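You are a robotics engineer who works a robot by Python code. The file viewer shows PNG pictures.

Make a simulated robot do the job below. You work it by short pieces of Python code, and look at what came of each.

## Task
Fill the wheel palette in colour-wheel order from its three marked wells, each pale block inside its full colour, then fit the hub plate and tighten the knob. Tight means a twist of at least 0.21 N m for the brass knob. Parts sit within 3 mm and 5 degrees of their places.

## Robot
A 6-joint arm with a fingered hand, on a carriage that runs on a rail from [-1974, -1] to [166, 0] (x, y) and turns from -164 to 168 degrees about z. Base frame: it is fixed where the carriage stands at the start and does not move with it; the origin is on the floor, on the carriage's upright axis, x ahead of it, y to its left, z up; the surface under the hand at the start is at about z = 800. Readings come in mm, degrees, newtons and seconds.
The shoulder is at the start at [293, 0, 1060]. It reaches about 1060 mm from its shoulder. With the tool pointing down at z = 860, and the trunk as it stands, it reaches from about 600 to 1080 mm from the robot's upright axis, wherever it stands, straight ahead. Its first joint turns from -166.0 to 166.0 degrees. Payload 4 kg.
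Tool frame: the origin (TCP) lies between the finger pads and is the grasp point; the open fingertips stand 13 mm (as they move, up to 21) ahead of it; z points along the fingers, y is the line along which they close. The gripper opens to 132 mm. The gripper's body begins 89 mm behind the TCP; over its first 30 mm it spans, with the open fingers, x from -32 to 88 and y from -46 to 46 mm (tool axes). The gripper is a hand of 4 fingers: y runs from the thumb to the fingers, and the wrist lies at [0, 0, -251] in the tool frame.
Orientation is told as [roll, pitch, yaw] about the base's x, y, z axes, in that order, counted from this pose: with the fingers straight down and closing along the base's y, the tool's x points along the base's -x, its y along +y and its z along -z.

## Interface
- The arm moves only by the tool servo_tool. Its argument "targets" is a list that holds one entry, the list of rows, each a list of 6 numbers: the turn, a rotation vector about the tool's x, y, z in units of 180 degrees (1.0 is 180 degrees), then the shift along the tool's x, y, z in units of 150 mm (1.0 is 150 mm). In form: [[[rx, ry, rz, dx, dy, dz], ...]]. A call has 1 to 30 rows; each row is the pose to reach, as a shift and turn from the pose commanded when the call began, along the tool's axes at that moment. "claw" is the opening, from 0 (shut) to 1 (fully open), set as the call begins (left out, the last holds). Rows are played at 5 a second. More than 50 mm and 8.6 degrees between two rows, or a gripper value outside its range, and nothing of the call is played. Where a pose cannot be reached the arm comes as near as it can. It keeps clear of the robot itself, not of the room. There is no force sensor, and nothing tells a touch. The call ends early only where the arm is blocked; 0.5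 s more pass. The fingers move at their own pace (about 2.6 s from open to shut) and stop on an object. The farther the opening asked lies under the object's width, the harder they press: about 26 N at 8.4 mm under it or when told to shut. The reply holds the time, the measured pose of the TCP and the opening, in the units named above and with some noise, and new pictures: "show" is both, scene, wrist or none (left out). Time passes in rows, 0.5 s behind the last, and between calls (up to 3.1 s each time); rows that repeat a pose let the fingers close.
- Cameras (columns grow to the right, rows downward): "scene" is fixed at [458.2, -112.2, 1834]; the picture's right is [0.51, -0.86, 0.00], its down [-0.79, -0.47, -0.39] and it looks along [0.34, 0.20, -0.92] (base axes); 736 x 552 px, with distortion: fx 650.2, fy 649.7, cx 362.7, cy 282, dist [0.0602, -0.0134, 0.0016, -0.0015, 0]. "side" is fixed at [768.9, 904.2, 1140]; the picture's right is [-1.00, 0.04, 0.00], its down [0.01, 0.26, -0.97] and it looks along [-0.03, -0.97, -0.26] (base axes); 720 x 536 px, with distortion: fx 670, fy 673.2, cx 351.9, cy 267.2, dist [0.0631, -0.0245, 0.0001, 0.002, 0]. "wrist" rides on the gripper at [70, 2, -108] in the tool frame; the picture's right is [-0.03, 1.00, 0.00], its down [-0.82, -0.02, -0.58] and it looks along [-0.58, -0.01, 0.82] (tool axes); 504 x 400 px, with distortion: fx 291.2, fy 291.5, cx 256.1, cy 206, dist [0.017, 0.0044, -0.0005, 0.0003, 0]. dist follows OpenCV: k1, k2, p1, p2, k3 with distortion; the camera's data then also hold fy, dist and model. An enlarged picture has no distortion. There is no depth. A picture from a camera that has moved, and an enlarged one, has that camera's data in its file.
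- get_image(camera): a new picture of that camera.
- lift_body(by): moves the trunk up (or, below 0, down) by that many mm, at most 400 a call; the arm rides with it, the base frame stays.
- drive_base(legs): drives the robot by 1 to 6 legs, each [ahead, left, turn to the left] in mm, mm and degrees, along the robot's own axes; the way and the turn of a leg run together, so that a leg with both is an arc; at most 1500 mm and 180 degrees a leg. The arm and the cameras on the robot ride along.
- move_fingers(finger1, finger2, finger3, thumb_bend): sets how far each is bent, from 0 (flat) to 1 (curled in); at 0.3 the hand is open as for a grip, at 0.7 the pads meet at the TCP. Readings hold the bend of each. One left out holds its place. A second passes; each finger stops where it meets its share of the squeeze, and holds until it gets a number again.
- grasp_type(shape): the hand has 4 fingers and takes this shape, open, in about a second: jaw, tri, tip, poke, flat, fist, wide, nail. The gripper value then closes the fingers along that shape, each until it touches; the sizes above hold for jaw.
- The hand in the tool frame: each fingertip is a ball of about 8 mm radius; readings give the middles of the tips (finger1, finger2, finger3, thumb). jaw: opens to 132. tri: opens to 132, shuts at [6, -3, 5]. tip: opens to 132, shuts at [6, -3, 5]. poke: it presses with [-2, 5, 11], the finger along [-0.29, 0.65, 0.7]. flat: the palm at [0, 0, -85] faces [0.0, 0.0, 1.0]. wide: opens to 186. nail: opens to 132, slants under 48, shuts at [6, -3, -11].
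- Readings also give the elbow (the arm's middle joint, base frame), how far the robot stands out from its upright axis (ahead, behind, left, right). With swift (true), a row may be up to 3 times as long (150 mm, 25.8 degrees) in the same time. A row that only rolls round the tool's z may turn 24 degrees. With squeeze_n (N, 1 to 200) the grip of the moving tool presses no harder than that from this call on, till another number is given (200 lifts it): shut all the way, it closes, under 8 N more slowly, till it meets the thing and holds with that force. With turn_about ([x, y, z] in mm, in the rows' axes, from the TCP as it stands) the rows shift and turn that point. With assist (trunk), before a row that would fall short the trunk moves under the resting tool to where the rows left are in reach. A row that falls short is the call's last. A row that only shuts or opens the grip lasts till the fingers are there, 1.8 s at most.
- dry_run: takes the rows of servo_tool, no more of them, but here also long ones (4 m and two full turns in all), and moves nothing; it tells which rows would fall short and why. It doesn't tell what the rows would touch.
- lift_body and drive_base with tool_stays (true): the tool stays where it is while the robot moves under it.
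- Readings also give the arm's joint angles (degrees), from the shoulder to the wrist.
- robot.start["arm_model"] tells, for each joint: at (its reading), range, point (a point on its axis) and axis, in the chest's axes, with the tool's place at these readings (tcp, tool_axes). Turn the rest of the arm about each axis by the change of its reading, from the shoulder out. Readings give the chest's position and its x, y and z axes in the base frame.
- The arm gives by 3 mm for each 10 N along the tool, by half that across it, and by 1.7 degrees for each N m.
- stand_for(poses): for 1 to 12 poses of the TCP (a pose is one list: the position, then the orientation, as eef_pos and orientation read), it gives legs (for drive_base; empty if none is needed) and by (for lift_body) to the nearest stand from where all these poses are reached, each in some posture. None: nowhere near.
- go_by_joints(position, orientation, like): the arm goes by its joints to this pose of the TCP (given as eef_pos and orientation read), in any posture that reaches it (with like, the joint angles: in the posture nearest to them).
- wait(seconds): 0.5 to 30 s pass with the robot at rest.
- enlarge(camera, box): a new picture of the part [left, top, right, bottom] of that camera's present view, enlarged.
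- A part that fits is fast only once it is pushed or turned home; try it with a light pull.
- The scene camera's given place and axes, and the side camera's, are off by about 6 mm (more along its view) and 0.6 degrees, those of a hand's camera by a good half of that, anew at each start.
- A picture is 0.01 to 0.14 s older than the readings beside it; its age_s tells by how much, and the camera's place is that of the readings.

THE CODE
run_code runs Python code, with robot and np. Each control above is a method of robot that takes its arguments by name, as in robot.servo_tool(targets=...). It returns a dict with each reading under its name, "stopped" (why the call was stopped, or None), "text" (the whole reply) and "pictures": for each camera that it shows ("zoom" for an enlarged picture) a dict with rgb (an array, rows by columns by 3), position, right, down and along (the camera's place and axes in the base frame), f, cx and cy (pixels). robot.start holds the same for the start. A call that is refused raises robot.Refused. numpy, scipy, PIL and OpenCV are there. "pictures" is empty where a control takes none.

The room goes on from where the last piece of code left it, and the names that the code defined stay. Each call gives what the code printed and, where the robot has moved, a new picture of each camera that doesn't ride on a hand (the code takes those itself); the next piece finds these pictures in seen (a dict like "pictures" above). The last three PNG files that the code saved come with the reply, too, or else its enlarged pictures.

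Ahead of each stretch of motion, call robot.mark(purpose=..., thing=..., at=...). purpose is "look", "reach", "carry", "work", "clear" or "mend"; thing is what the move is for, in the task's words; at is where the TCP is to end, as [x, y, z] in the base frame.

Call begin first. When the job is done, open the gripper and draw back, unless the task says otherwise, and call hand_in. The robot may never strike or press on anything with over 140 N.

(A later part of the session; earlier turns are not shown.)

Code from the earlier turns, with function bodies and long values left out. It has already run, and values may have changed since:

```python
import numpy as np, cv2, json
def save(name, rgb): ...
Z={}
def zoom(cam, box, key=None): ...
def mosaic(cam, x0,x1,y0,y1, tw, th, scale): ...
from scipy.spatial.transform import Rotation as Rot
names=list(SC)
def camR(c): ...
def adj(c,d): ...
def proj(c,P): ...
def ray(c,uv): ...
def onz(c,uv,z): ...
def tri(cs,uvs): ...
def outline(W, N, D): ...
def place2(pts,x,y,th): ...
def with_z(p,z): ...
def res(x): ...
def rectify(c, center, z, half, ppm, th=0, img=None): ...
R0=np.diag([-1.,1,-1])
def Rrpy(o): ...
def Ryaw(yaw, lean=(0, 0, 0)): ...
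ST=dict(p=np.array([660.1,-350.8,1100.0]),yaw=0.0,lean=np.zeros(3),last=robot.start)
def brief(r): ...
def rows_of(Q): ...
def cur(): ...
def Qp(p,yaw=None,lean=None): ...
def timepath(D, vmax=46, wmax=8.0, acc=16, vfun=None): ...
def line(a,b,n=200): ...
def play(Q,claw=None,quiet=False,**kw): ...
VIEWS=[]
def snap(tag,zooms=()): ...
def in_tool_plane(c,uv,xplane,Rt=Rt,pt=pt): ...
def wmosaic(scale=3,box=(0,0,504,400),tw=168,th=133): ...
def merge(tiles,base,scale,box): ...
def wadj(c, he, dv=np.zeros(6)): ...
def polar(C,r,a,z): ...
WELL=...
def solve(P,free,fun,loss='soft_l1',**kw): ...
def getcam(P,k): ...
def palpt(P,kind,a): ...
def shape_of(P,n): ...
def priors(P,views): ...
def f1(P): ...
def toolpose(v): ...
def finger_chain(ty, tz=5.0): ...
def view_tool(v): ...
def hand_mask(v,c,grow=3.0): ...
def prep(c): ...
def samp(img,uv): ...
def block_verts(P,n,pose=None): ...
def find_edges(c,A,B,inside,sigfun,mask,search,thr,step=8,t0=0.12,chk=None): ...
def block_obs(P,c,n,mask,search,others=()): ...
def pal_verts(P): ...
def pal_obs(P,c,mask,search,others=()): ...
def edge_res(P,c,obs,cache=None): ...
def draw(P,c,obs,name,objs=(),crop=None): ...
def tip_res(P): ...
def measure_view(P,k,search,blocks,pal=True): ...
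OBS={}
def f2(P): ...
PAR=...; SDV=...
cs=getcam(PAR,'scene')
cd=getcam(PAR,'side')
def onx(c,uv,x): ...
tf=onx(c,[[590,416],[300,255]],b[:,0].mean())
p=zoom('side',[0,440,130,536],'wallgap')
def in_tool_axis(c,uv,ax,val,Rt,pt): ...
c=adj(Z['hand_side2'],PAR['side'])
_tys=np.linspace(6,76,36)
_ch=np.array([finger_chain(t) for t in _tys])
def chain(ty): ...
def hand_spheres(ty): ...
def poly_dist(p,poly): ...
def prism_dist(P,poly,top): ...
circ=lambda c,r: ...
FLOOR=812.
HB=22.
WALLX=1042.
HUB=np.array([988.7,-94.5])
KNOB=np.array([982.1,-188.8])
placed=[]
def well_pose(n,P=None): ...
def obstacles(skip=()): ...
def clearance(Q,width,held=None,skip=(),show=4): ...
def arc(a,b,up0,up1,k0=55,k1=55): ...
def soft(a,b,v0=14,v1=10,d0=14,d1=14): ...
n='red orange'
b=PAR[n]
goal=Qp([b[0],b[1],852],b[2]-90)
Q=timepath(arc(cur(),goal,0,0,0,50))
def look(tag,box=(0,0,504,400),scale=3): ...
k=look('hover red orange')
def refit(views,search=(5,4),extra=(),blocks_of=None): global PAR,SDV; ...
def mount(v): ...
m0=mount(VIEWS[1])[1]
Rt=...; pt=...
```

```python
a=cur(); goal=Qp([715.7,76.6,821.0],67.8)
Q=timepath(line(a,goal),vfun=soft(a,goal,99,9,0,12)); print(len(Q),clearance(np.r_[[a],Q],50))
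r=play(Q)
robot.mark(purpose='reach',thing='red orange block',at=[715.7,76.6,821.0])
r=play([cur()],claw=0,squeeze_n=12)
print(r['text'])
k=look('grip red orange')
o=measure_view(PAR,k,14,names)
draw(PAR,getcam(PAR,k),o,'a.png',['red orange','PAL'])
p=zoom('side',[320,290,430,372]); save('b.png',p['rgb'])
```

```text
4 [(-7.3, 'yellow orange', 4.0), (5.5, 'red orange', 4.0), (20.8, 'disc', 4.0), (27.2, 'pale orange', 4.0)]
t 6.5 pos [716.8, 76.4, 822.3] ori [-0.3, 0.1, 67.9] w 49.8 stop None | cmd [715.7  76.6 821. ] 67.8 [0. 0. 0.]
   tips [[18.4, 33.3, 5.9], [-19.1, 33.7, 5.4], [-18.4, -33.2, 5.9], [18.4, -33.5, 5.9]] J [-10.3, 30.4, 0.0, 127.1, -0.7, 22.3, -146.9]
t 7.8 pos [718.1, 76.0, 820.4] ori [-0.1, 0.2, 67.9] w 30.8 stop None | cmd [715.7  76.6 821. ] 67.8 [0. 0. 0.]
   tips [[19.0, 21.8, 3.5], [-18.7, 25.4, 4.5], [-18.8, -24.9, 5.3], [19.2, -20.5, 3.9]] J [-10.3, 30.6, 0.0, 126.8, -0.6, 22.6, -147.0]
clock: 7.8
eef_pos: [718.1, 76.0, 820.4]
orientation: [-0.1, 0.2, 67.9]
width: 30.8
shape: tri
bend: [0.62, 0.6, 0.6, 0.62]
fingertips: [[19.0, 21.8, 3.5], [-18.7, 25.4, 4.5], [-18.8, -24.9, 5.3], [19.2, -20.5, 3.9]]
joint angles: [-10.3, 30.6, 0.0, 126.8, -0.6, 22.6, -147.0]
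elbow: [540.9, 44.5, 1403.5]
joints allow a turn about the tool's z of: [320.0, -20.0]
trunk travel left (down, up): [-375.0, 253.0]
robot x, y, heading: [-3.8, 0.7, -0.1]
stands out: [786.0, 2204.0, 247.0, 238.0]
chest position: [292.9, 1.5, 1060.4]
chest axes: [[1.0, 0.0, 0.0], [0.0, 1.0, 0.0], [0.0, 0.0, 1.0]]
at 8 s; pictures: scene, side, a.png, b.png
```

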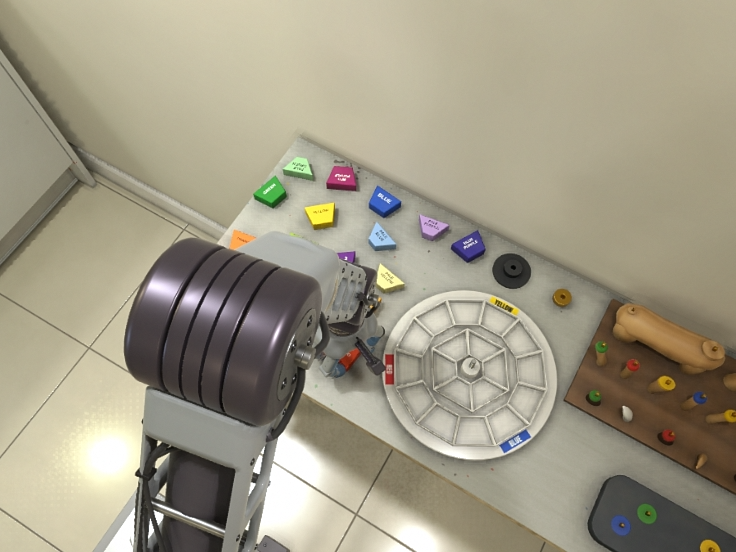

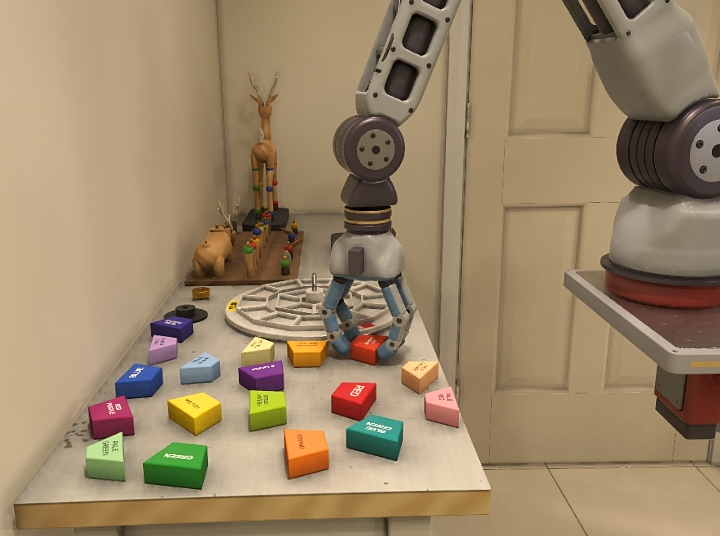

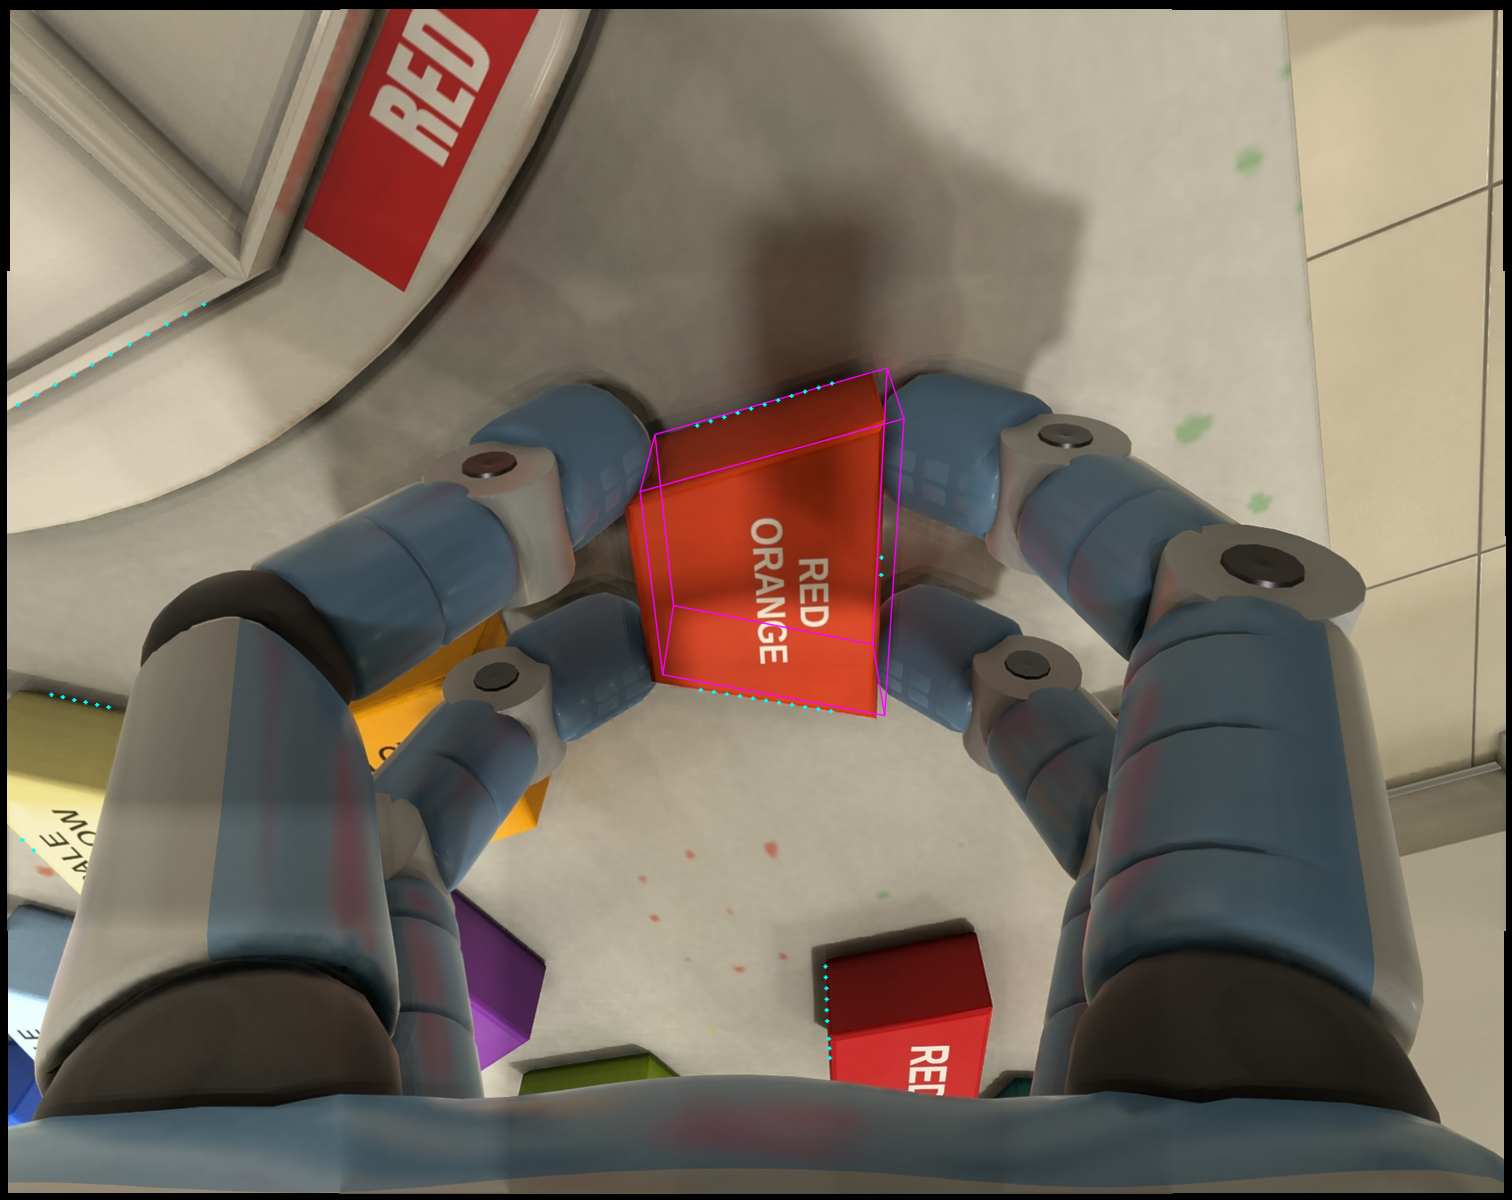

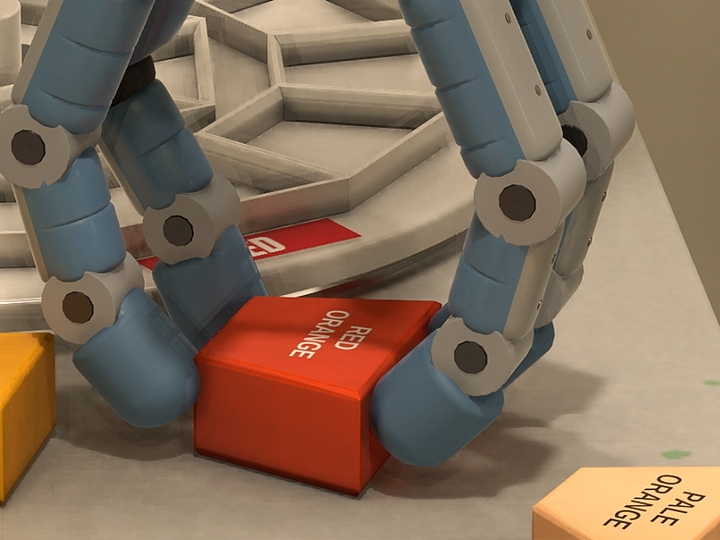

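```python
PPM=8
def face_grid(n):
    W,N,D=shape_of(PAR,n); us=np.arange(-D/2+2.5,D/2-2.5,1/PPM)[::-1]; vs=np.arange(-W/2,W/2,1/PPM)[::-1]
    V,U=np.meshgrid(vs,us); m=np.abs(V)<(N/2+(U+D/2)/D*(W-N)/2-3)
    return U,V,m
def face_pts(P,n,U,V,pose=None):
    B=block_verts(P,n,pose)[:4]; cen=B.mean(0); eu=(B[0]+B[1]-B[2]-B[3]); eu/=np.linalg.norm(eu); ev=B[0]-B[1]; ev/=np.linalg.norm(ev)
    return cen+U[...,None]*eu+V[...,None]*ev
def face_img(P,c,n,pose=None):
    U,V,m=face_grid(n); L=np.log(samp(prep(c)['lab'][...,0],proj(c,face_pts(P,n,U,V,pose)))+16)
    mm=m.astype(np.float32); lo=cv2.GaussianBlur(L*mm,(0,0),10)/np.maximum(cv2.GaussianBlur(mm,(0,0),10),1e-3)
    return (cv2.GaussianBlur((L-lo)*mm,(0,0),1.5)).astype(np.float32)
TPL={n:face_img(PAR,getcam(PAR,'scene'),n) for n in names}
def text_obs(P,c,n,pose=None,rng=40):
    # match left and right halves of the lettering; returns (local uv, picture point, score)
    U,V,m=face_grid(n); T=TPL[n]; I=face_img(P,c,n,pose)
    h,w=min(T.shape[0],I.shape[0]),min(T.shape[1],I.shape[1]); T=T[:h,:w]; I=I[:h,:w]
    ys,xs=np.where(np.abs(T)>0.45*np.abs(T).max()); y0,y1,x0,x1=ys.min(),ys.max(),xs.min(),xs.max(); out=[]
    Ip=cv2.copyMakeBorder(I,rng+12,rng+12,rng+12,rng+12,cv2.BORDER_CONSTANT); Tp=cv2.copyMakeBorder(T,12,12,12,12,cv2.BORDER_CONSTANT)
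    xm=(x0+x1)//2
    for a,b in ((x0-6,xm+6),(xm-6,x1+6)):
        t=Tp[y0-6+12:y1+6+12,a+12:b+12]; S=cv2.matchTemplate(Ip[y0-6+12:y1+6+12+2*rng,a+12:b+12+2*rng],t,cv2.TM_CCORR_NORMED)
        j,i=np.unravel_index(np.argmax(S),S.shape)
        if 0<j<2*rng and 0<i<2*rng:
            dj=0.5*(S[j-1,i]-S[j+1,i])/(S[j-1,i]-2*S[j,i]+S[j+1,i]); di=0.5*(S[j,i-1]-S[j,i+1])/(S[j,i-1]-2*S[j,i]+S[j,i+1])
            u0=U[0,0]-(y0+y1)/2/PPM; v0=V[0,0]-(a+b)/2/PPM
            pw=face_pts(P,n,np.array(u0-(j+dj-rng)/PPM),np.array(v0-(i+di-rng)/PPM),pose)
            if S[j,i]>0.55: out.append((np.array([u0,v0]),proj(c,pw),float(S[j,i])))
    return out
def fit_block(c,n,pose0,zs=1.5,ts=1.5,searches=(20,8,4),mask=None):
    P=dict(PAR); pose0=np.r_[pose0,np.zeros(6-len(pose0))]; P[n]=pose0.copy(); prep(c)
    mask=c['bad'] if mask is None else mask
    for s_ in searches:
        tx=text_obs(P,c,n,rng=48 if s_>10 else 16)
        o=block_obs(P,c,n,mask,s_) if (s_<=10 or not tx) else []
        def f(P):
            r=[edge_res(P,c,o)/1.5,[(P[n][3]-pose0[3])/zs],(P[n][4:6]-pose0[4:6])/ts,(P[n][:3]-pose0[:3])/10]
            for uv,px,sc in tx: r.append((proj(c,face_pts(P,n,uv[0],uv[1]))-px)/0.6)
            return np.concatenate(r)
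        P,s,sd=solve(P,[n],f)
    return P[n],dict(o=o,tx=tx,sd=sd[n],med=float(np.median(np.abs(edge_res(P,c,o)))) if o else -1,P=P)
c=getcam(PAR,3); n='red orange'
pose,inf=fit_block(c,n,np.r_[PAR[n],PAR['zt'][0]])
print(pose,inf['sd'],inf['med'],[t[2] for t in inf['tx']],PAR[n])
draw(inf['P'],c,inf['o'],'a.png',[n],crop=(450,250,1100,850))
for v in VIEWS[2:]:
    a,b_=mount(v); print(v['tag'],'vs cmd',a,np.degrees(Rot.from_matrix(m0.T@b_).as_rotvec()))
# the nudged block, from the side camera
MD2=mosaic('side',230,420,290,400,140,104,5); c2=adj(MD2,PAR['side'])
pose2,inf2=fit_block(c2,'yellow orange',np.r_[PAR['yellow orange']+[10,0,0],PAR['zt'][0]],zs=0.1,ts=0.1,searches=(25,25,10,5))
print(pose2,PAR['yellow orange'],inf2['med']); draw(inf2['P'],c2,inf2['o'],'b.png',['yellow orange'])
```

```text
[718.55  76.49 158.88 801.51  -1.1    0.6 ] [0.1  0.11 0.22 0.2  0.42 0.5 ] 0.5189839324746444 [0.9471932649612427, 0.9546335935592651] [716.49  76.84 157.69]
hover red orange vs cmd [  68.23    0.31 -110.  ] [-0.1  -0.03  0.01]
grip red orange vs cmd [  69.39   -1.21 -109.3 ] [-0.06  0.02  0.33]
[796.14  90.21 -90.   800.43  -0.11  -0.  ] [787.41  92.7  -98.24] 0.5655980529269078
at 8 s; pictures: a.png, b.png
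```

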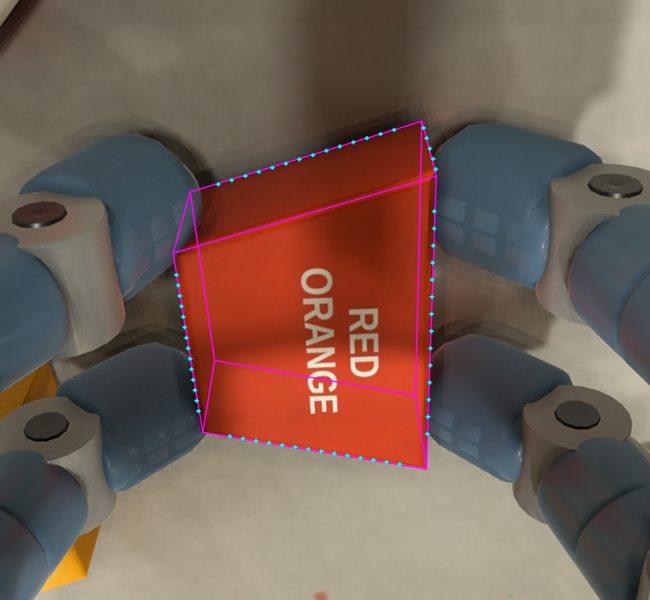

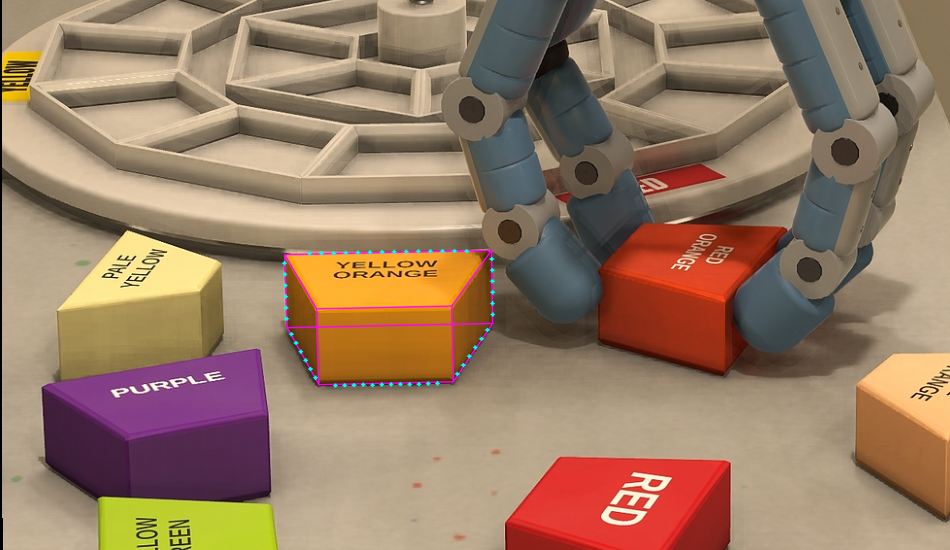

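```python
PAR0=dict(PAR)
YO_OLD=PAR['yellow orange'].copy(); PAR['yellow orange']=pose2[:3].copy()
def static_names(skip=()): return [n for n in names if n not in skip]
def Pnow():
    P=dict(PAR)
    for n in placed: P[n]=SEAT.get(n,np.r_[well_pose(n),FLOOR_FIT])
    return P
SEAT={}; FLOOR_FIT=812.4
def locate(k,skip=(),held_pose=None,searches=(10,4),useplaced=False):
    # camera pose of view k from the static things in it
    P=Pnow(); v=VIEWS[k]; prep(v['M']); key='v%d'%k
    for s_ in searches:
        c=getcam(P,k); mask=v['M']['bad']|hand_mask(v,c,2.0)
        if held_pose is not None:
            u=proj(c,block_verts(P,skip[0],held_pose)); m=np.zeros_like(mask); cv2.fillConvexPoly(m,cv2.convexHull(u.astype(np.int32)),1); mask=mask|cv2.dilate(m,np.ones((13,13),np.uint8))
        bl=static_names(skip); o=[]
        for n in bl:
            if n not in placed or useplaced: o+=block_obs(P,c,n,mask,s_,bl)
        o+=pal_obs(P,c,mask,min(s_,8),bl)
        P,s,sd=solve(P,[key],lambda P:np.r_[edge_res(P,getcam(P,k),o)/1.5,P[key][:3]/0.8,P[key][3:]/0.15],loss='cauchy')
    PAR[key]=P[key]; c=getcam(P,k)
    return c,dict(o=o,sd=sd[key],n=sum(len(x[3]) for x in o),med=float(np.median(np.abs(edge_res(P,c,o)))) if o else -1,P=P)
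c,inf=locate(3,['red orange'],pose); print(PAR['v3'],inf['sd'],inf['n'],inf['med'])
def bframe(pose):
    R=Rot.from_rotvec(np.radians([pose[4],pose[5],0])).as_matrix()@Rot.from_euler('z',pose[2],degrees=True).as_matrix()
    return np.array([pose[0],pose[1],pose[3]+PAR['H'][0]/2]),R
def bpose(cen,R):
    ez=R[:,2]; ax=np.cross([0,0,1],ez); s=np.linalg.norm(ax); rv=ax/max(s,1e-9)*np.arcsin(s)
    Rz=Rot.from_rotvec(rv).as_matrix().T@R
    return np.array([cen[0],cen[1],np.degrees(np.arctan2(Rz[1,0],Rz[0,0])),cen[2]-PAR['H'][0]/2,*np.degrees(rv[:2])])
def cam_in_cmd(k):
    c=getcam(PAR,k); q=VIEWS[k]['cmd']; Rt=Ryaw(q[3],q[4:7]); return (c['position']-q[:3])@Rt, camR(c)@Rt
for k in (1,2,3): a,b_=cam_in_cmd(k); print(k,a,np.degrees(Rot.from_matrix(m0.T@b_).as_rotvec()))
MOUNT=(np.mean([cam_in_cmd(k)[0] for k in (1,2,3)],0),Rot.from_matrix([cam_in_cmd(k)[1] for k in (1,2,3)]).mean().as_matrix())
def inhand(c,pose):  # block centre and axes in the (nominal) tool frame
    cen,R=bframe(pose); Rc=camR(c); return MOUNT[0]+MOUNT[1].T@Rc@(cen-c['position']), MOUNT[1].T@Rc@R
def held_pose(q,G): Rt=Ryaw(q[3],q[4:7]); return bpose(q[:3]+Rt@G[0],Rt@G[1])
def held_pts(n,G):
    o=outline(*shape_of(PAR,n)); e=np.concatenate([line(a,b,6)[:-1] for a,b in zip(o,np.roll(o,-1,0))])
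    return G[0]+with_z(e,-11)@G[1].T
def wrap(a): return (a+180)%360-180
def tool_for(G,target,zb,yaw_near,lean=np.zeros(3)):
    q=np.r_[target[0],target[1],zb+21,yaw_near,lean]
    for _ in range(4):
        h=held_pose(q,G); q[3]+=wrap(target[2]-h[2]); h=held_pose(q,G); q[:3]+=[target[0]-h[0],target[1]-h[1],zb-h[3]]
    return q
pose,inf=fit_block(c,n,pose); G=inhand(c,pose); print(pose,G[0],held_pose(Qp([0,0,0],-90),G))
a=cur(); goal=tool_for(G,well_pose(n),824.5,0); print(goal)
Q=timepath(arc(a,goal,14,8,30,20),vfun=soft(a,goal,12,14)); cl=clearance(np.r_[[a],Q],34,held_pts(n,G),skip=[n]); print(len(Q),cl)
```

```text
[-0.95  0.5  -0.66 -0.02 -0.   -0.06] [0.23 0.32 0.53 0.12 0.12 0.07] 46 0.1688718421266044
1 [  72.65    2.76 -114.64] [ 0.1  -0.04 -0.18]
2 [  72.56    2.38 -114.38] [ 0.03 -0.12 -0.22]
3 [  73.57    1.8  -113.83] [ 0.02 -0.04  0.07]
[717.67  76.91 158.83 800.87  -1.18   0.63] [-1.61 -1.36  9.41] [ -1.36  -1.61   0.85 -19.72   1.36  -0.18]
[788.64 -12.84 844.22  -0.94   0.     0.     0.  ]
14 [(3.2, 'rim', 14.0), (5.6, 'yellow orange', 0.0), (11.2, 'disc', 14.0), (30.8, 'pale orange', 0.0)]
at 8 s; pictures: none, as the robot has not moved
```

```python
robot.mark(purpose='carry',thing='red orange block',at=[float(goal[0]),float(goal[1]),833])
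r=play(Q)
def check_hover(n,G,name='a.png'):
    k=look('hover well '+n); q=cur()
    c0=getcam(PAR,k)
    # predicted block pose: rigid with the camera
    Rc=camR(c0); cen=c0['position']+Rc.T@MOUNT[1]@(G[0]-MOUNT[0]); R=Rc.T@MOUNT[1]@G[1]
    p0=bpose(cen,R); pose,inf=fit_block(c0,n,p0); G2=inhand(c0,pose)
    c,li=locate(k,[n],pose)
    Rc=camR(c); pose=bpose(c['position']+Rc.T@MOUNT[1]@(G2[0]-MOUNT[0]),Rc.T@MOUNT[1]@G2[1])
    w=well_pose(n); err=np.r_[pose[:2]-w[:2],wrap(pose[2]-w[2])]
    print('slip in hand',G2[0]-G[0],'text',[round(t[2],2) for t in inf['tx']],'med',round(inf['med'],2))
    print('cam fix',PAR['v%d'%k],'sd',li['sd'],'n',li['n'],'med',round(li['med'],2))
    print('block',pose,'ERR',err,'open-loop',held_pose(q,G2)[:4]-pose[:4])
    P=dict(li['P']); P[n]=pose; draw(P,c,li['o']+inf['o'],name,[n,'PAL'],crop=(100,0,1400,1050))
    return k,pose,err,G2
k,pose,err,G2=check_hover(n,G)
```

```text
t 11.1 pos [789.0, -12.6, 845.0] ori [-0.1, 0.1, -0.8] w 29.0 stop None | cmd [788.64 -12.84 844.22] -0.94 [0. 0. 0.]
   tips [[18.8, 19.1, 4.7], [-17.8, 23.9, 4.9], [-18.3, -24.6, 5.1], [19.9, -15.9, 2.4]] J [1.5, 33.0, 0.0, 115.0, -0.1, 32.1, -90.6]
slip in hand [-1.78 -2.83 -0.35] text [0.94, 0.94] med 0.38
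cam fix [ 1.42 -1.41 -0.66  0.08  0.16 -0.03] sd [0.11 0.14 0.11 0.04 0.04 0.02] n 193 med 0.33
block [793.76 -17.04  95.98 824.75   1.11   4.08] ERR [ 3.52 -2.81  6.07] open-loop [-1.79 -0.05 -0.35  0.1 ]
at 11 s; pictures: scene, side, a.png
```

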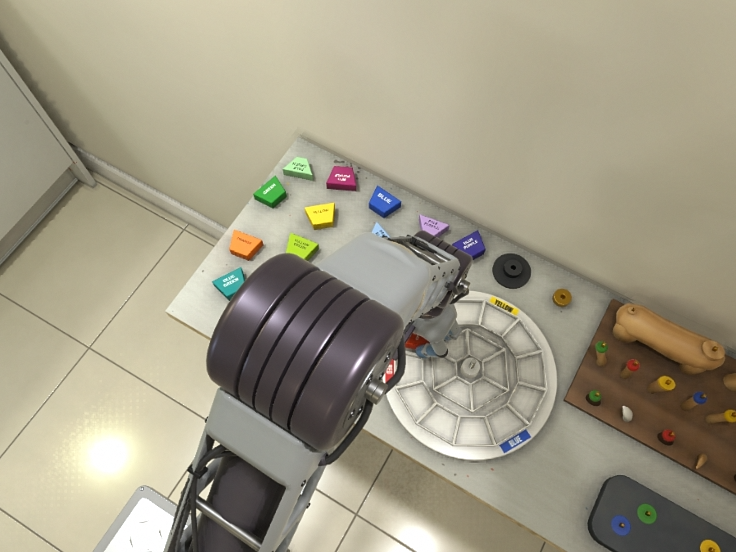

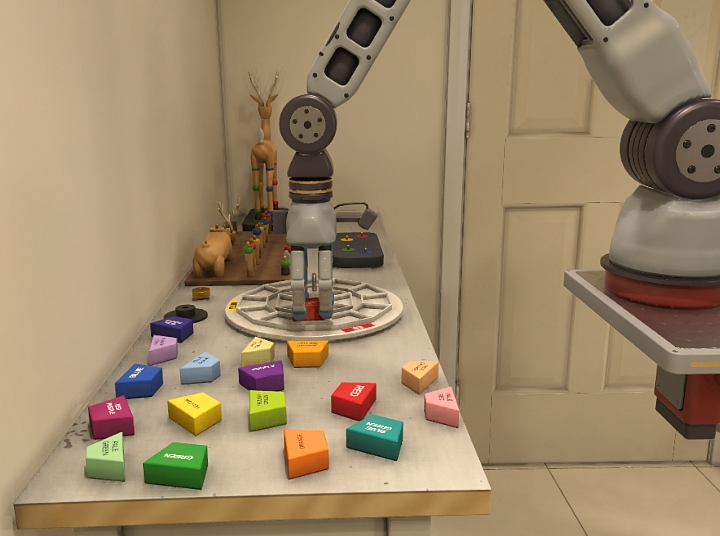

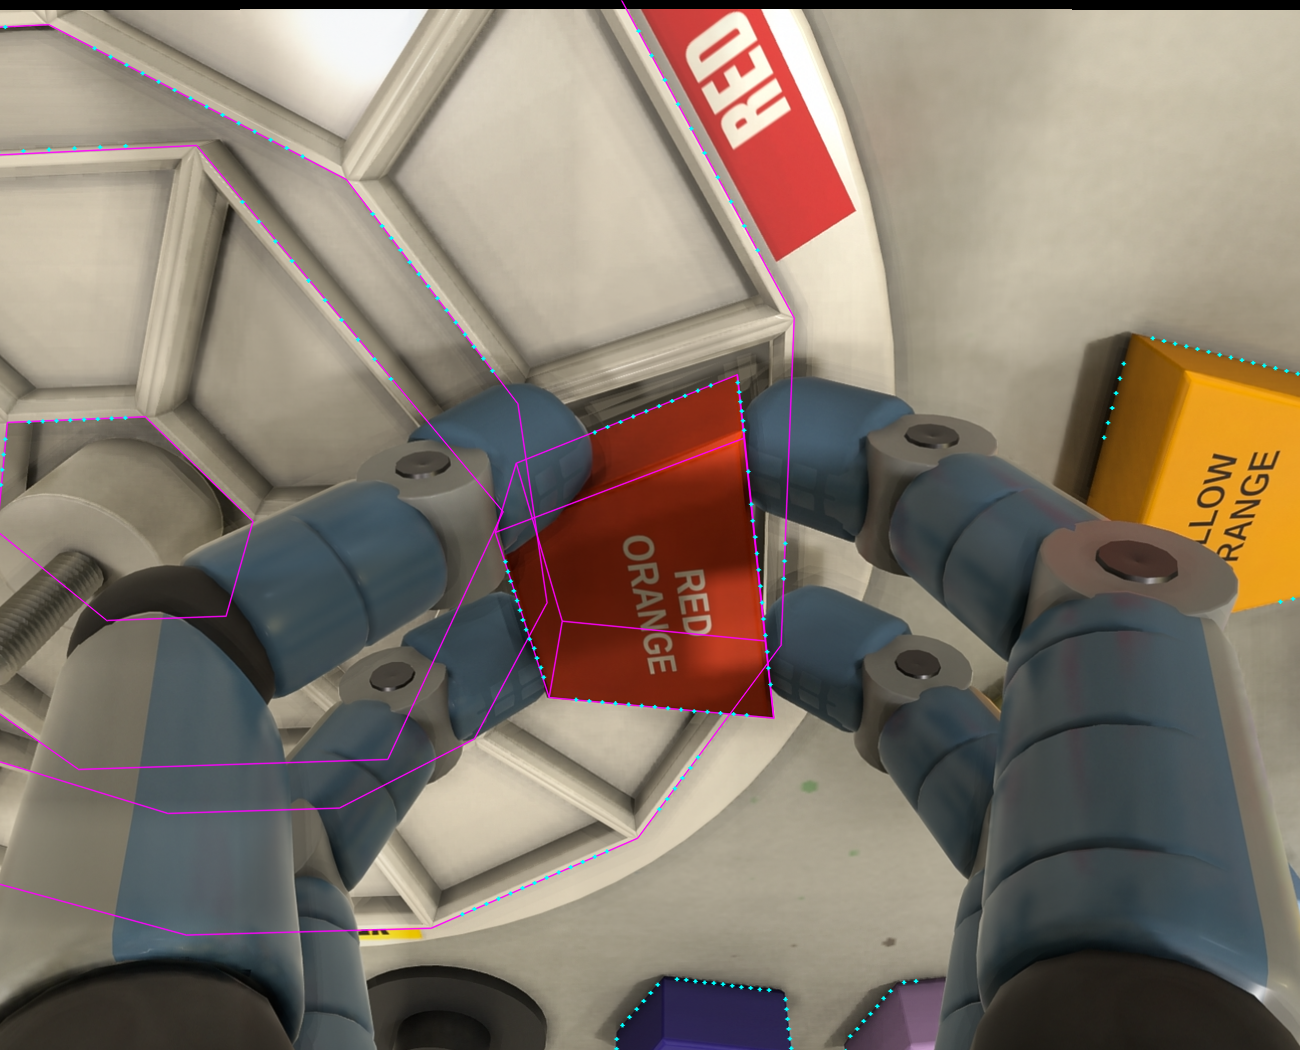

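```python
def corrected(q,pose,target,zb,level=1.0):
    # tool pose that moves the block rigidly from its measured pose to the target
    cen,R=bframe(pose); Rt=Ryaw(q[3],q[4:7]); Gm=(Rt.T@(cen-q[:3]),Rt.T@R)
    lean=q[4:7]-level*np.r_[pose[4],pose[5],0]
    return tool_for(Gm,target,zb,q[3],lean)
a=cur(); w=well_pose(n)
q1=corrected(a,pose,w,823.0); q2=corrected(a,pose,w,813.0); print(a,q1,q2)
Q=np.array([a+(q1-a)*0.6,q1,q1+(q2-q1)*0.35,q1+(q2-q1)*0.75,q2])
r=play(Q)
k,pose,err,G3=check_hover(n,G2)
p=zoom('side',[262,270,372,352]); save('b.png',p['rgb'])
```

```text
[788.64 -12.84 844.22  -0.94   0.     0.     0.  ] [784.96  -9.33 842.02  -7.02  -1.11  -4.08   0.  ] [784.96  -9.33 832.02  -7.02  -1.11  -4.08   0.  ]
t 12.4 pos [785.4, -9.3, 833.0] ori [-0.3, -4.2, -6.8] w 29.6 stop None | cmd [784.96  -9.33 832.02] -7.02 [-1.11 -4.08  0.  ]
   tips [[17.6, 18.9, 3.5], [-17.8, 23.9, 4.9], [-18.3, -24.6, 5.1], [19.9, -15.9, 2.4]] J [0.7, 32.5, 0.0, 119.2, -1.9, 24.3, -82.2]
slip in hand [ 0.03 -0.08 -0.06] text [0.93, 0.93] med 0.25
cam fix [ 0.94 -1.93  0.37  0.17 -0.09 -0.14] sd [0.18 0.32 0.19 0.07 0.06 0.05] n 103 med 0.52
block [789.89 -14.    90.01 814.26   1.21  -0.19] ERR [-0.34  0.23  0.1 ] open-loop [-1.49 -0.16 -0.35 -1.23]
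at 12 s; pictures: scene, side, a.png, b.png
```

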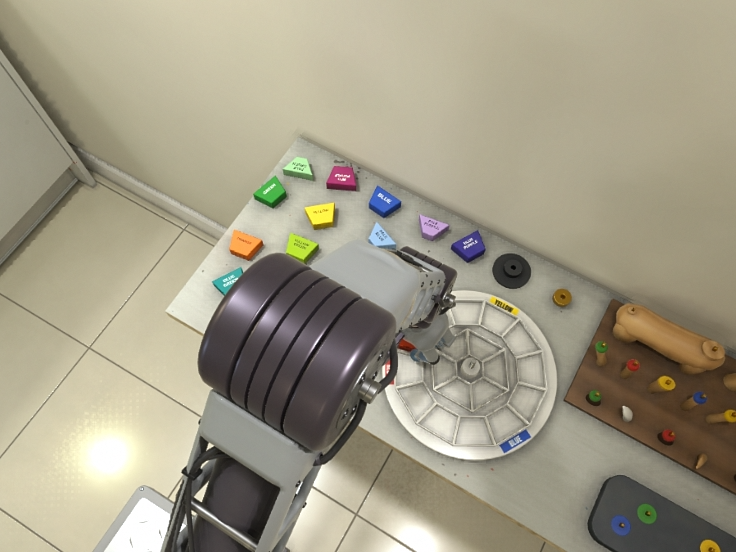

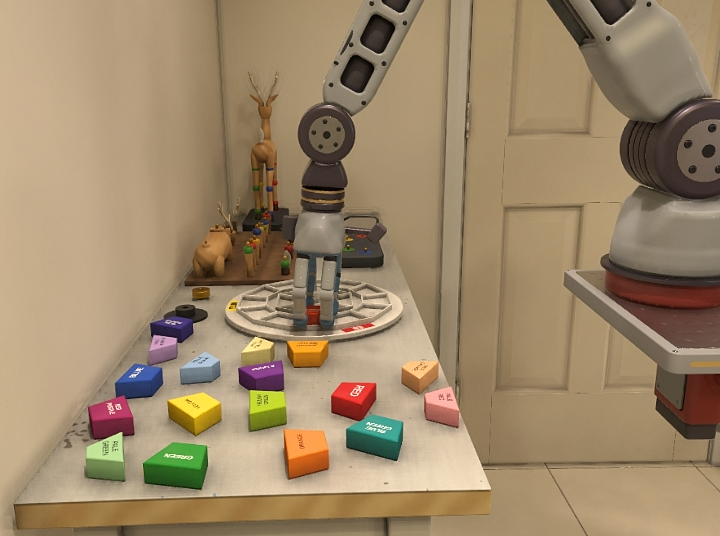

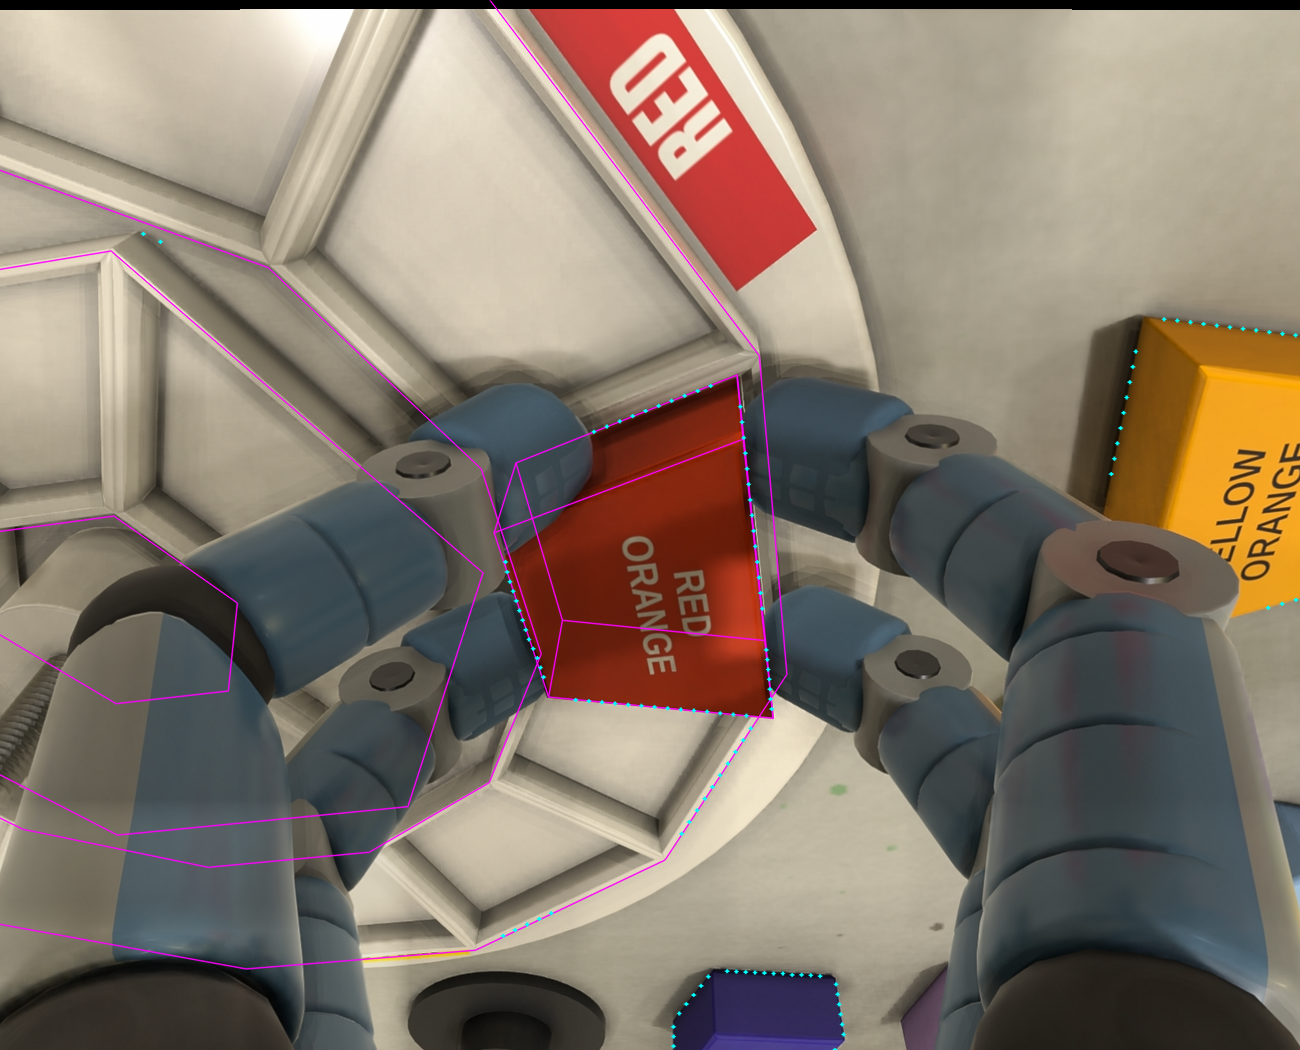

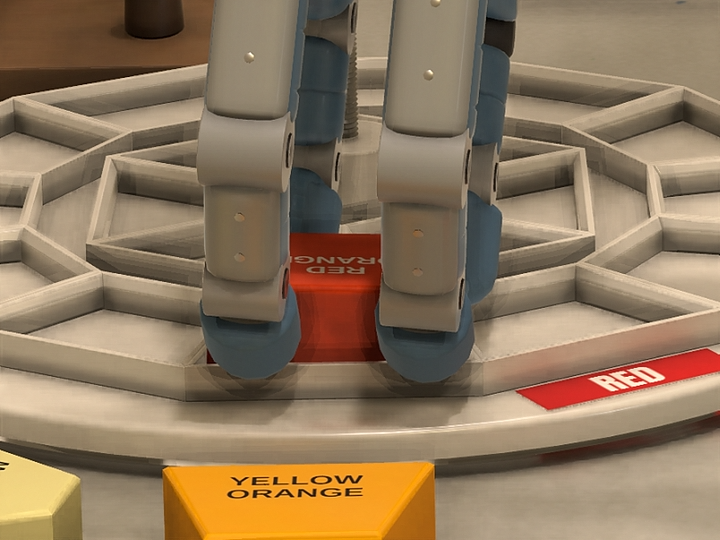

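```python
placed.append('red orange')
def grasp_q(n,side,s=0.,z=821.5):
    b=PAR[n]; u=np.array([np.cos(np.radians(b[2])),np.sin(np.radians(b[2]))])
    away=-np.sign(u[0])*u
    return np.r_[b[:2]+away*s,z,b[2]+(-90 if side==0 else 90),0,0,0]
def gclear(n,side,extra=8,s=0,z=821.5,gone=()):
    q=grasp_q(n,side,s,z); up=q.copy(); up[2]+=25
    return clearance([up,q],shape_of(PAR,n)[2]+extra+2*s,skip=[n,*gone],show=4)
for n_ in names:
    if n_ in placed: continue
    print(n_,PAR[n_],[(d,k_) for d,k_,_ in gclear(n_,0) if d<8])
```

```text
pale green [ 976.35  330.56 -162.74] [(-0.1, 'wall'), (2.9, 'green')]
red purple [ 996.15  251.77 -154.94] [(-21.0, 'wall')]
green [903.93 344.52  76.16] []
yellow [908.89 242.38  41.59] [(4.9, 'yellow green')]
blue [987.99 162.05  -7.83] [(-12.1, 'wall'), (-4.1, 'pale blue')]
pale purple [984.66  62.39   7.6 ] [(-7.3, 'wall')]
blue purple [987.55 -14.04  60.81] [(-1.3, 'wall'), (4.0, 'pale purple')]
pale blue [920.51 130.8  -22.22] [(7.0, 'blue')]
orange [790.78 328.18   8.17] [(-3.6, 'blue green')]
yellow green [834.47 240.28   6.38] [(7.2, 'yellow')]
purple [844.22 160.93 -68.29] [(4.7, 'yellow green')]
pale yellow [857.19  81.28 -12.33] [(-7.6, 'yellow orange')]
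blue green [719.62 302.54  60.43] []
red [742.97 222.6  159.12] []
yellow orange [796.14  90.21 -90.  ] [(4.9, 'purple')]
pale red [650.01 243.88 178.17] []
pale orange [663.83 161.9  148.06] []
at 12 s; pictures: none, as the robot has not moved
```

```python
import functools, itertools
def azim(p): return np.degrees(np.arctan2(p[1]-1,p[0]-293))
def yaw_ok(p,y,m=6): return -262+m<=y-azim(p)<=82-m
def options(n):
    b=PAR[n]; w=well_pose(n); out=[]
    for side,off in ((0,-90),(1,90)):
        for k1 in (-360,0,360):
            y1=b[2]+off+k1
            if not yaw_ok(b,y1): continue
            q=grasp_q(n,side)
            camx=q[0]+90*np.cos(np.radians(y1+180))
            if camx>1015: continue
            for k2 in (-360,0,360):
                y2=w[2]+off+k2
                if yaw_ok(w,y2): out.append((side,y1,y2))
    return out
def mcost(p,y,p2,y2): return max(np.linalg.norm(np.array(p[:2])-p2[:2])/46+2.0,abs(y-y2)/8)+0.02*abs(y-y2)/8
def best_order(todo,pre,p0,y0):
    OPT={n:options(n) for n in todo}; WP={n:well_pose(n) for n in todo}
    @functools.lru_cache(None)
    def go(done,last,yaw):
        if len(done)==len(todo): return 0,()
        p=p0 if last is None else WP[last]; best=(1e9,())
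        for n in todo:
            if n in done or any(m in todo and m not in done for m in pre.get(n,())): continue
            for side,y1,y2 in OPT[n]:
                c=mcost(p,yaw,PAR[n],y1)+mcost(PAR[n],y1,WP[n],y2)
                c2,seq=go(done|frozenset([n]),n,y2)
                if c+c2<best[0]: best=(c+c2,((n,side,round(y1,1),round(y2,1)),)+seq)
        return best
    return go(frozenset(),None,y0)
outer=[n for n in names if not n.startswith('pale') and n not in placed]
pre={'orange':['blue green'],'blue':['pale blue'],'red purple':['yellow','purple'],'pale blue':[n for n in outer if n!='blue'],
     'pale yellow':['blue'],'pale red':['blue'],'pale orange':['pale yellow','pale red'],'pale purple':['pale red','blue'],'pale green':['pale yellow','blue']}
cost,ORDER=best_order([n for n in names if n not in placed],pre,cur()[:2],ST['yaw'])
print(cost)
for o in ORDER: print(o)
```

```text
1000000000.0
at 12 s; pictures: none, as the robot has not moved
```

```python
def yaw_ok(p,y,m=4): return -262+m<=y-azim(p)<=82-m
for n_ in names: print(n_,[(s,round(a),round(b)) for s,a,b in options(n_)])
cost,ORDER=best_order([n for n in names if n not in placed],pre,cur()[:2],ST['yaw'])
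print(cost)
for o in ORDER: print(o)
```

```text
pale green [(1, -73, 30)]
red purple [(1, -65, -120)]
green [(0, -14, -150), (1, -194, 30)]
yellow [(0, -48, -90)]
blue [(0, -98, -210), (1, 82, -30)]
pale purple [(0, -82, -270)]
blue purple [(0, -29, -240)]
pale blue [(0, -112, -210), (1, 68, -30)]
orange [(0, -82, -30), (1, 98, -210)]
yellow green [(0, -84, -120), (1, 96, 60)]
purple [(0, -158, -270), (1, 22, -90)]
pale yellow [(0, -102, -90)]
blue green [(0, -30, -180), (1, -210, 0)]
red [(0, 69, 30), (1, -111, -150)]
yellow orange [(0, -180, -60), (1, 0, -240)]
pale red [(0, 88, 30), (1, -92, -150)]
pale orange [(0, 58, -30), (1, -122, -210)]
red orange [(0, 68, 0), (1, -112, -180)]
400.1408652733036
('purple', 1, np.float64(21.7), np.float64(-90.1))
('blue green', 0, np.float64(-29.6), np.float64(-180.1))
('yellow green', 0, np.float64(-83.6), np.float64(-120.1))
('yellow', 0, np.float64(-48.4), np.float64(-90.1))
('red purple', 1, np.float64(-64.9), np.float64(-120.1))
('red', 1, np.float64(-110.9), np.float64(-150.1))
('orange', 0, np.float64(-81.8), np.float64(-30.1))
('blue purple', 0, np.float64(-29.2), np.float64(-240.1))
('yellow orange', 0, np.float64(-180.0), np.float64(-60.1))
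('green', 0, np.float64(-13.8), np.float64(-150.1))
('pale blue', 0, np.float64(-112.2), np.float64(-210.1))
('blue', 0, np.float64(-97.8), np.float64(-210.1))
('pale red', 1, np.float64(-91.8), np.float64(-150.1))
('pale yellow', 0, np.float64(-102.3), np.float64(-90.1))
('pale green', 1, np.float64(-72.7), np.float64(29.9))
('pale orange', 0, np.float64(58.1), np.float64(-30.1))
('pale purple', 0, np.float64(-82.4), np.float64(-270.1))
at 12 s; pictures: none, as the robot has not moved
```

```python
CAL=[]   # (cmd, cam position, cam R)
DELTA=np.array([1.0,0,0.8]); MP=np.array([73.0,3.0,-113.6])
def recal():
    global DELTA,MOUNT
    A=[];b=[]
    for q,p,Rc in CAL:
        Rt=Ryaw(q[3],q[4:7]); A.append(np.c_[np.eye(3),Rt]/0.5); b.append((p-q[:3])/0.5)
    A+=[np.c_[np.eye(3),np.zeros((3,3))]/np.array([1.,1,0.3])[:,None],np.c_[np.zeros((3,3)),np.eye(3)]/2]; b+=[np.array([1,0,0.8])/np.array([1,1,0.3]),MP/2]
    x=np.linalg.lstsq(np.concatenate(A),np.concatenate(b),rcond=None)[0]; DELTA=x[:3]
    MOUNT=(x[3:],Rot.from_matrix([Rc@Ryaw(q[3],q[4:7]) for q,p,Rc in CAL]).mean().as_matrix())
def cam_pred(q):
    Rt=Ryaw(q[3],q[4:7]); return q[:3]+DELTA+Rt@MOUNT[0], MOUNT[1]@Rt.T
def set_v(k,p,Rc):
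    c=wadj(VIEWS[k]['M'],PAR['he']); PAR['v%d'%k]=np.r_[p-c['position'],np.degrees(Rot.from_matrix(Rc.T@camR(c)).as_rotvec())]
def held_pose(q,G): Rt=Ryaw(q[3],q[4:7]); return bpose(q[:3]+DELTA+Rt@G[0],Rt@G[1])
def tool_for(G,target,zb,yaw_near,lean=np.zeros(3)):
    q=np.r_[target[0],target[1],zb+21,yaw_near,lean]
    for _ in range(4):
        h=held_pose(q,G); q[3]+=wrap(target[2]-h[2]); h=held_pose(q,G); q[:3]+=[target[0]-h[0],target[1]-h[1],zb-h[3]]
    return q
def corrected(q,pose,target,zb,level=1.0):
    cen,R=bframe(pose); Rt=Ryaw(q[3],q[4:7]); Gm=(Rt.T@(cen-q[:3]-DELTA),Rt.T@R)
    return tool_for(Gm,target,zb,q[3],q[4:7]-level*np.r_[pose[4],pose[5],0])
def locate(k,skip=(),held_pose=None,searches=(12,6,4),useplaced=True):
    set_v(k,*cam_pred(VIEWS[k]['cmd']))
    P=Pnow(); v=VIEWS[k]; prep(v['M']); key='v%d'%k; v0=P[key].copy()
    c=getcam(P,k); mask=v['M']['bad']|hand_mask2(v,c)
    if held_pose is not None:
        u=proj(c,block_verts(P,skip[0],held_pose)); m=np.zeros_like(mask); cv2.fillConvexPoly(m,cv2.convexHull(u.astype(np.int32)),1); mask=mask|cv2.dilate(m,np.ones((13,13),np.uint8))
    for s_ in searches:
        c=getcam(P,k); bl=static_names(skip); o=[]; o2=[]
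        for n in bl:
            if n not in placed: o+=block_obs(P,c,n,mask,s_,bl)
            elif useplaced: o2+=[x for x in block_obs(P,c,n,mask,s_,bl) if x[1]<4 and x[2]<4]
        o+=pal_obs(P,c,mask,min(s_,8),bl)
        P,s,sd=solve(P,[key],lambda P:np.r_[edge_res(P,getcam(P,k),o)/1.5,edge_res(P,getcam(P,k),o2)/6,(P[key]-v0)[:3]/0.6,(P[key]-v0)[3:]/0.15],loss='cauchy')
    PAR[key]=P[key]; c=getcam(P,k)
    return c,dict(o=o+o2,sd=sd[key],n=sum(len(x[3]) for x in o),med=float(np.median(np.abs(edge_res(P,c,o)))) if o else -1,P=P,fix=P[key]-v0)
def hand_mask2(v,c):
    Rt=camR(c).T@MOUNT[1]; pt=c['position']-Rt@MOUNT[0]
    o=Rot.from_matrix(Rt@R0).as_euler('xyz',degrees=True)
    return hand_mask(dict(r=dict(eef_pos=pt,orientation=o,fingertips=v['r']['fingertips'])),c,1.5)
for k in (1,2,3,4): c=getcam(PAR,k); CAL.append((VIEWS[k]['cmd'],c['position'],camR(c)))
recal(); print(DELTA,MOUNT[0])
for k in (4,5):
    c,li=locate(k,['red orange'],held_pose(VIEWS[k]['cmd'],G2)); print(k,li['fix'],li['n'],li['med'])
CAL.append((VIEWS[5]['cmd'],c['position'],camR(c))); recal(); print(DELTA,MOUNT[0])
class Blocked(Exception): pass
def gate(cl,m=1.5):
    print('clearance',cl)
    if cl[0][0]<m: raise Blocked(cl)
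def go_pick(n,side,y1,extra=8,s=0.,z=821.5,last=None,k0=45,k1=45,w0=None):
    a=cur(); g=grasp_q(n,side,s,z); g[3]=y1+wrap(g[3]-y1); g[:3]-=DELTA
    width=shape_of(PAR,n)[2]+extra+2*s
    Q=timepath(arc(a,g,16,18,k0,k1),vfun=soft(a,g,14,12,12,12))
    Qt=np.r_[[a],Q].copy(); Qt[:,:3]+=DELTA
    far=np.linalg.norm(Qt[:,:2]-Qt[0,:2],axis=1)>0.01
    gate(clearance(Qt[max(np.argmax(far)-1,0):],width))
    robot.mark(purpose='clear',thing=(last or 'last')+' block',at=[float(a[0]),float(a[1]),float(a[2])+20])
    if w0 is not None:
        play([a,Qp(a[:3]+[0,0,7]),Qp(a[:3]+[0,0,16])],claw=w0/132,quiet=True,squeeze_n=200); a=cur()
        Q=timepath(arc(a,g,0,18,k0,k1),vfun=soft(a,g,99,12,0,12))
    else: Q=np.r_[[a],Q]
    robot.mark(purpose='reach',thing=n+' block',at=[float(x) for x in g[:3]])
    return play(Q,claw=width/132,squeeze_n=200)
def check_pick(n,name='a.png'):
    k=look('at '+n); c,li=locate(k,[n],np.r_[PAR[n],PAR['zt'][0]])
    pose,inf=fit_block(c,n,np.r_[PAR[n],PAR['zt'][0]],zs=0.4,ts=0.2)
    G=inhand(c,pose); h=bpose(G[0]*[-1,1,-1],R0@G[1])
    print('cam fix',li['fix'],'n',li['n'],'med',round(li['med'],2),'| block',pose[:4]-np.r_[PAR[n],PAR['zt'][0]],'in tool',G[0],'yaw',round(wrap(2*(h[2]-90))/2,2),[round(t[2],2) for t in inf['tx']])
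    if li['n']>60: CAL.append((VIEWS[k]['cmd'],c['position'],camR(c))); recal()
    P=dict(li['P']); P[n]=pose; draw(P,c,li['o']+inf['o'],name,[n],crop=(100,0,1400,1050))
    return G,wrap(2*(h[2]-90))/2
n='purple'
r=go_pick(n,1,21.7,last='red orange')
G,dy=check_pick(n)
```

```text
[ 0.78 -1.02  0.8 ] [  72.36    3.33 -113.47]
4 [ 0.45 -0.44 -0.04  0.02  0.03  0.26] 195 0.391583585388036
5 [-0.43 -0.95  1.25  0.25 -0.22  0.32] 154 0.5081638051505823
[ 0.36 -1.11  0.8 ] [  72.07    3.   -113.71]
clearance [(2.7, 'red orange', 0.0), (4.0, 'purple', 7.2), (4.7, 'yellow green', 8.0), (6.5, 'rim', 0.0)]
t 15.4 pos [844.6, 162.0, 819.3] ori [-0.3, 0.3, 21.6] w 45.0 stop None | cmd [843.86 162.04 820.7 ] 21.71 [0. 0. 0.]
   tips [[18.0, 31.4, 5.1], [-17.9, 30.4, 5.5], [-17.8, -31.5, 5.3], [18.8, -31.8, 5.6]] J [-16.4, 42.5, 0.0, 100.1, -0.4, 37.7, -94.9]
cam fix [ 0.13  0.1  -1.89 -0.34 -0.14 -0.05] n 187 med 0.46 | block [ 0.17  0.1  -0.15 -0.38] in tool [-0.04  0.85  9.28] yaw -0.09 [0.95, 0.95]
at 15 s; pictures: scene, side, a.png
```

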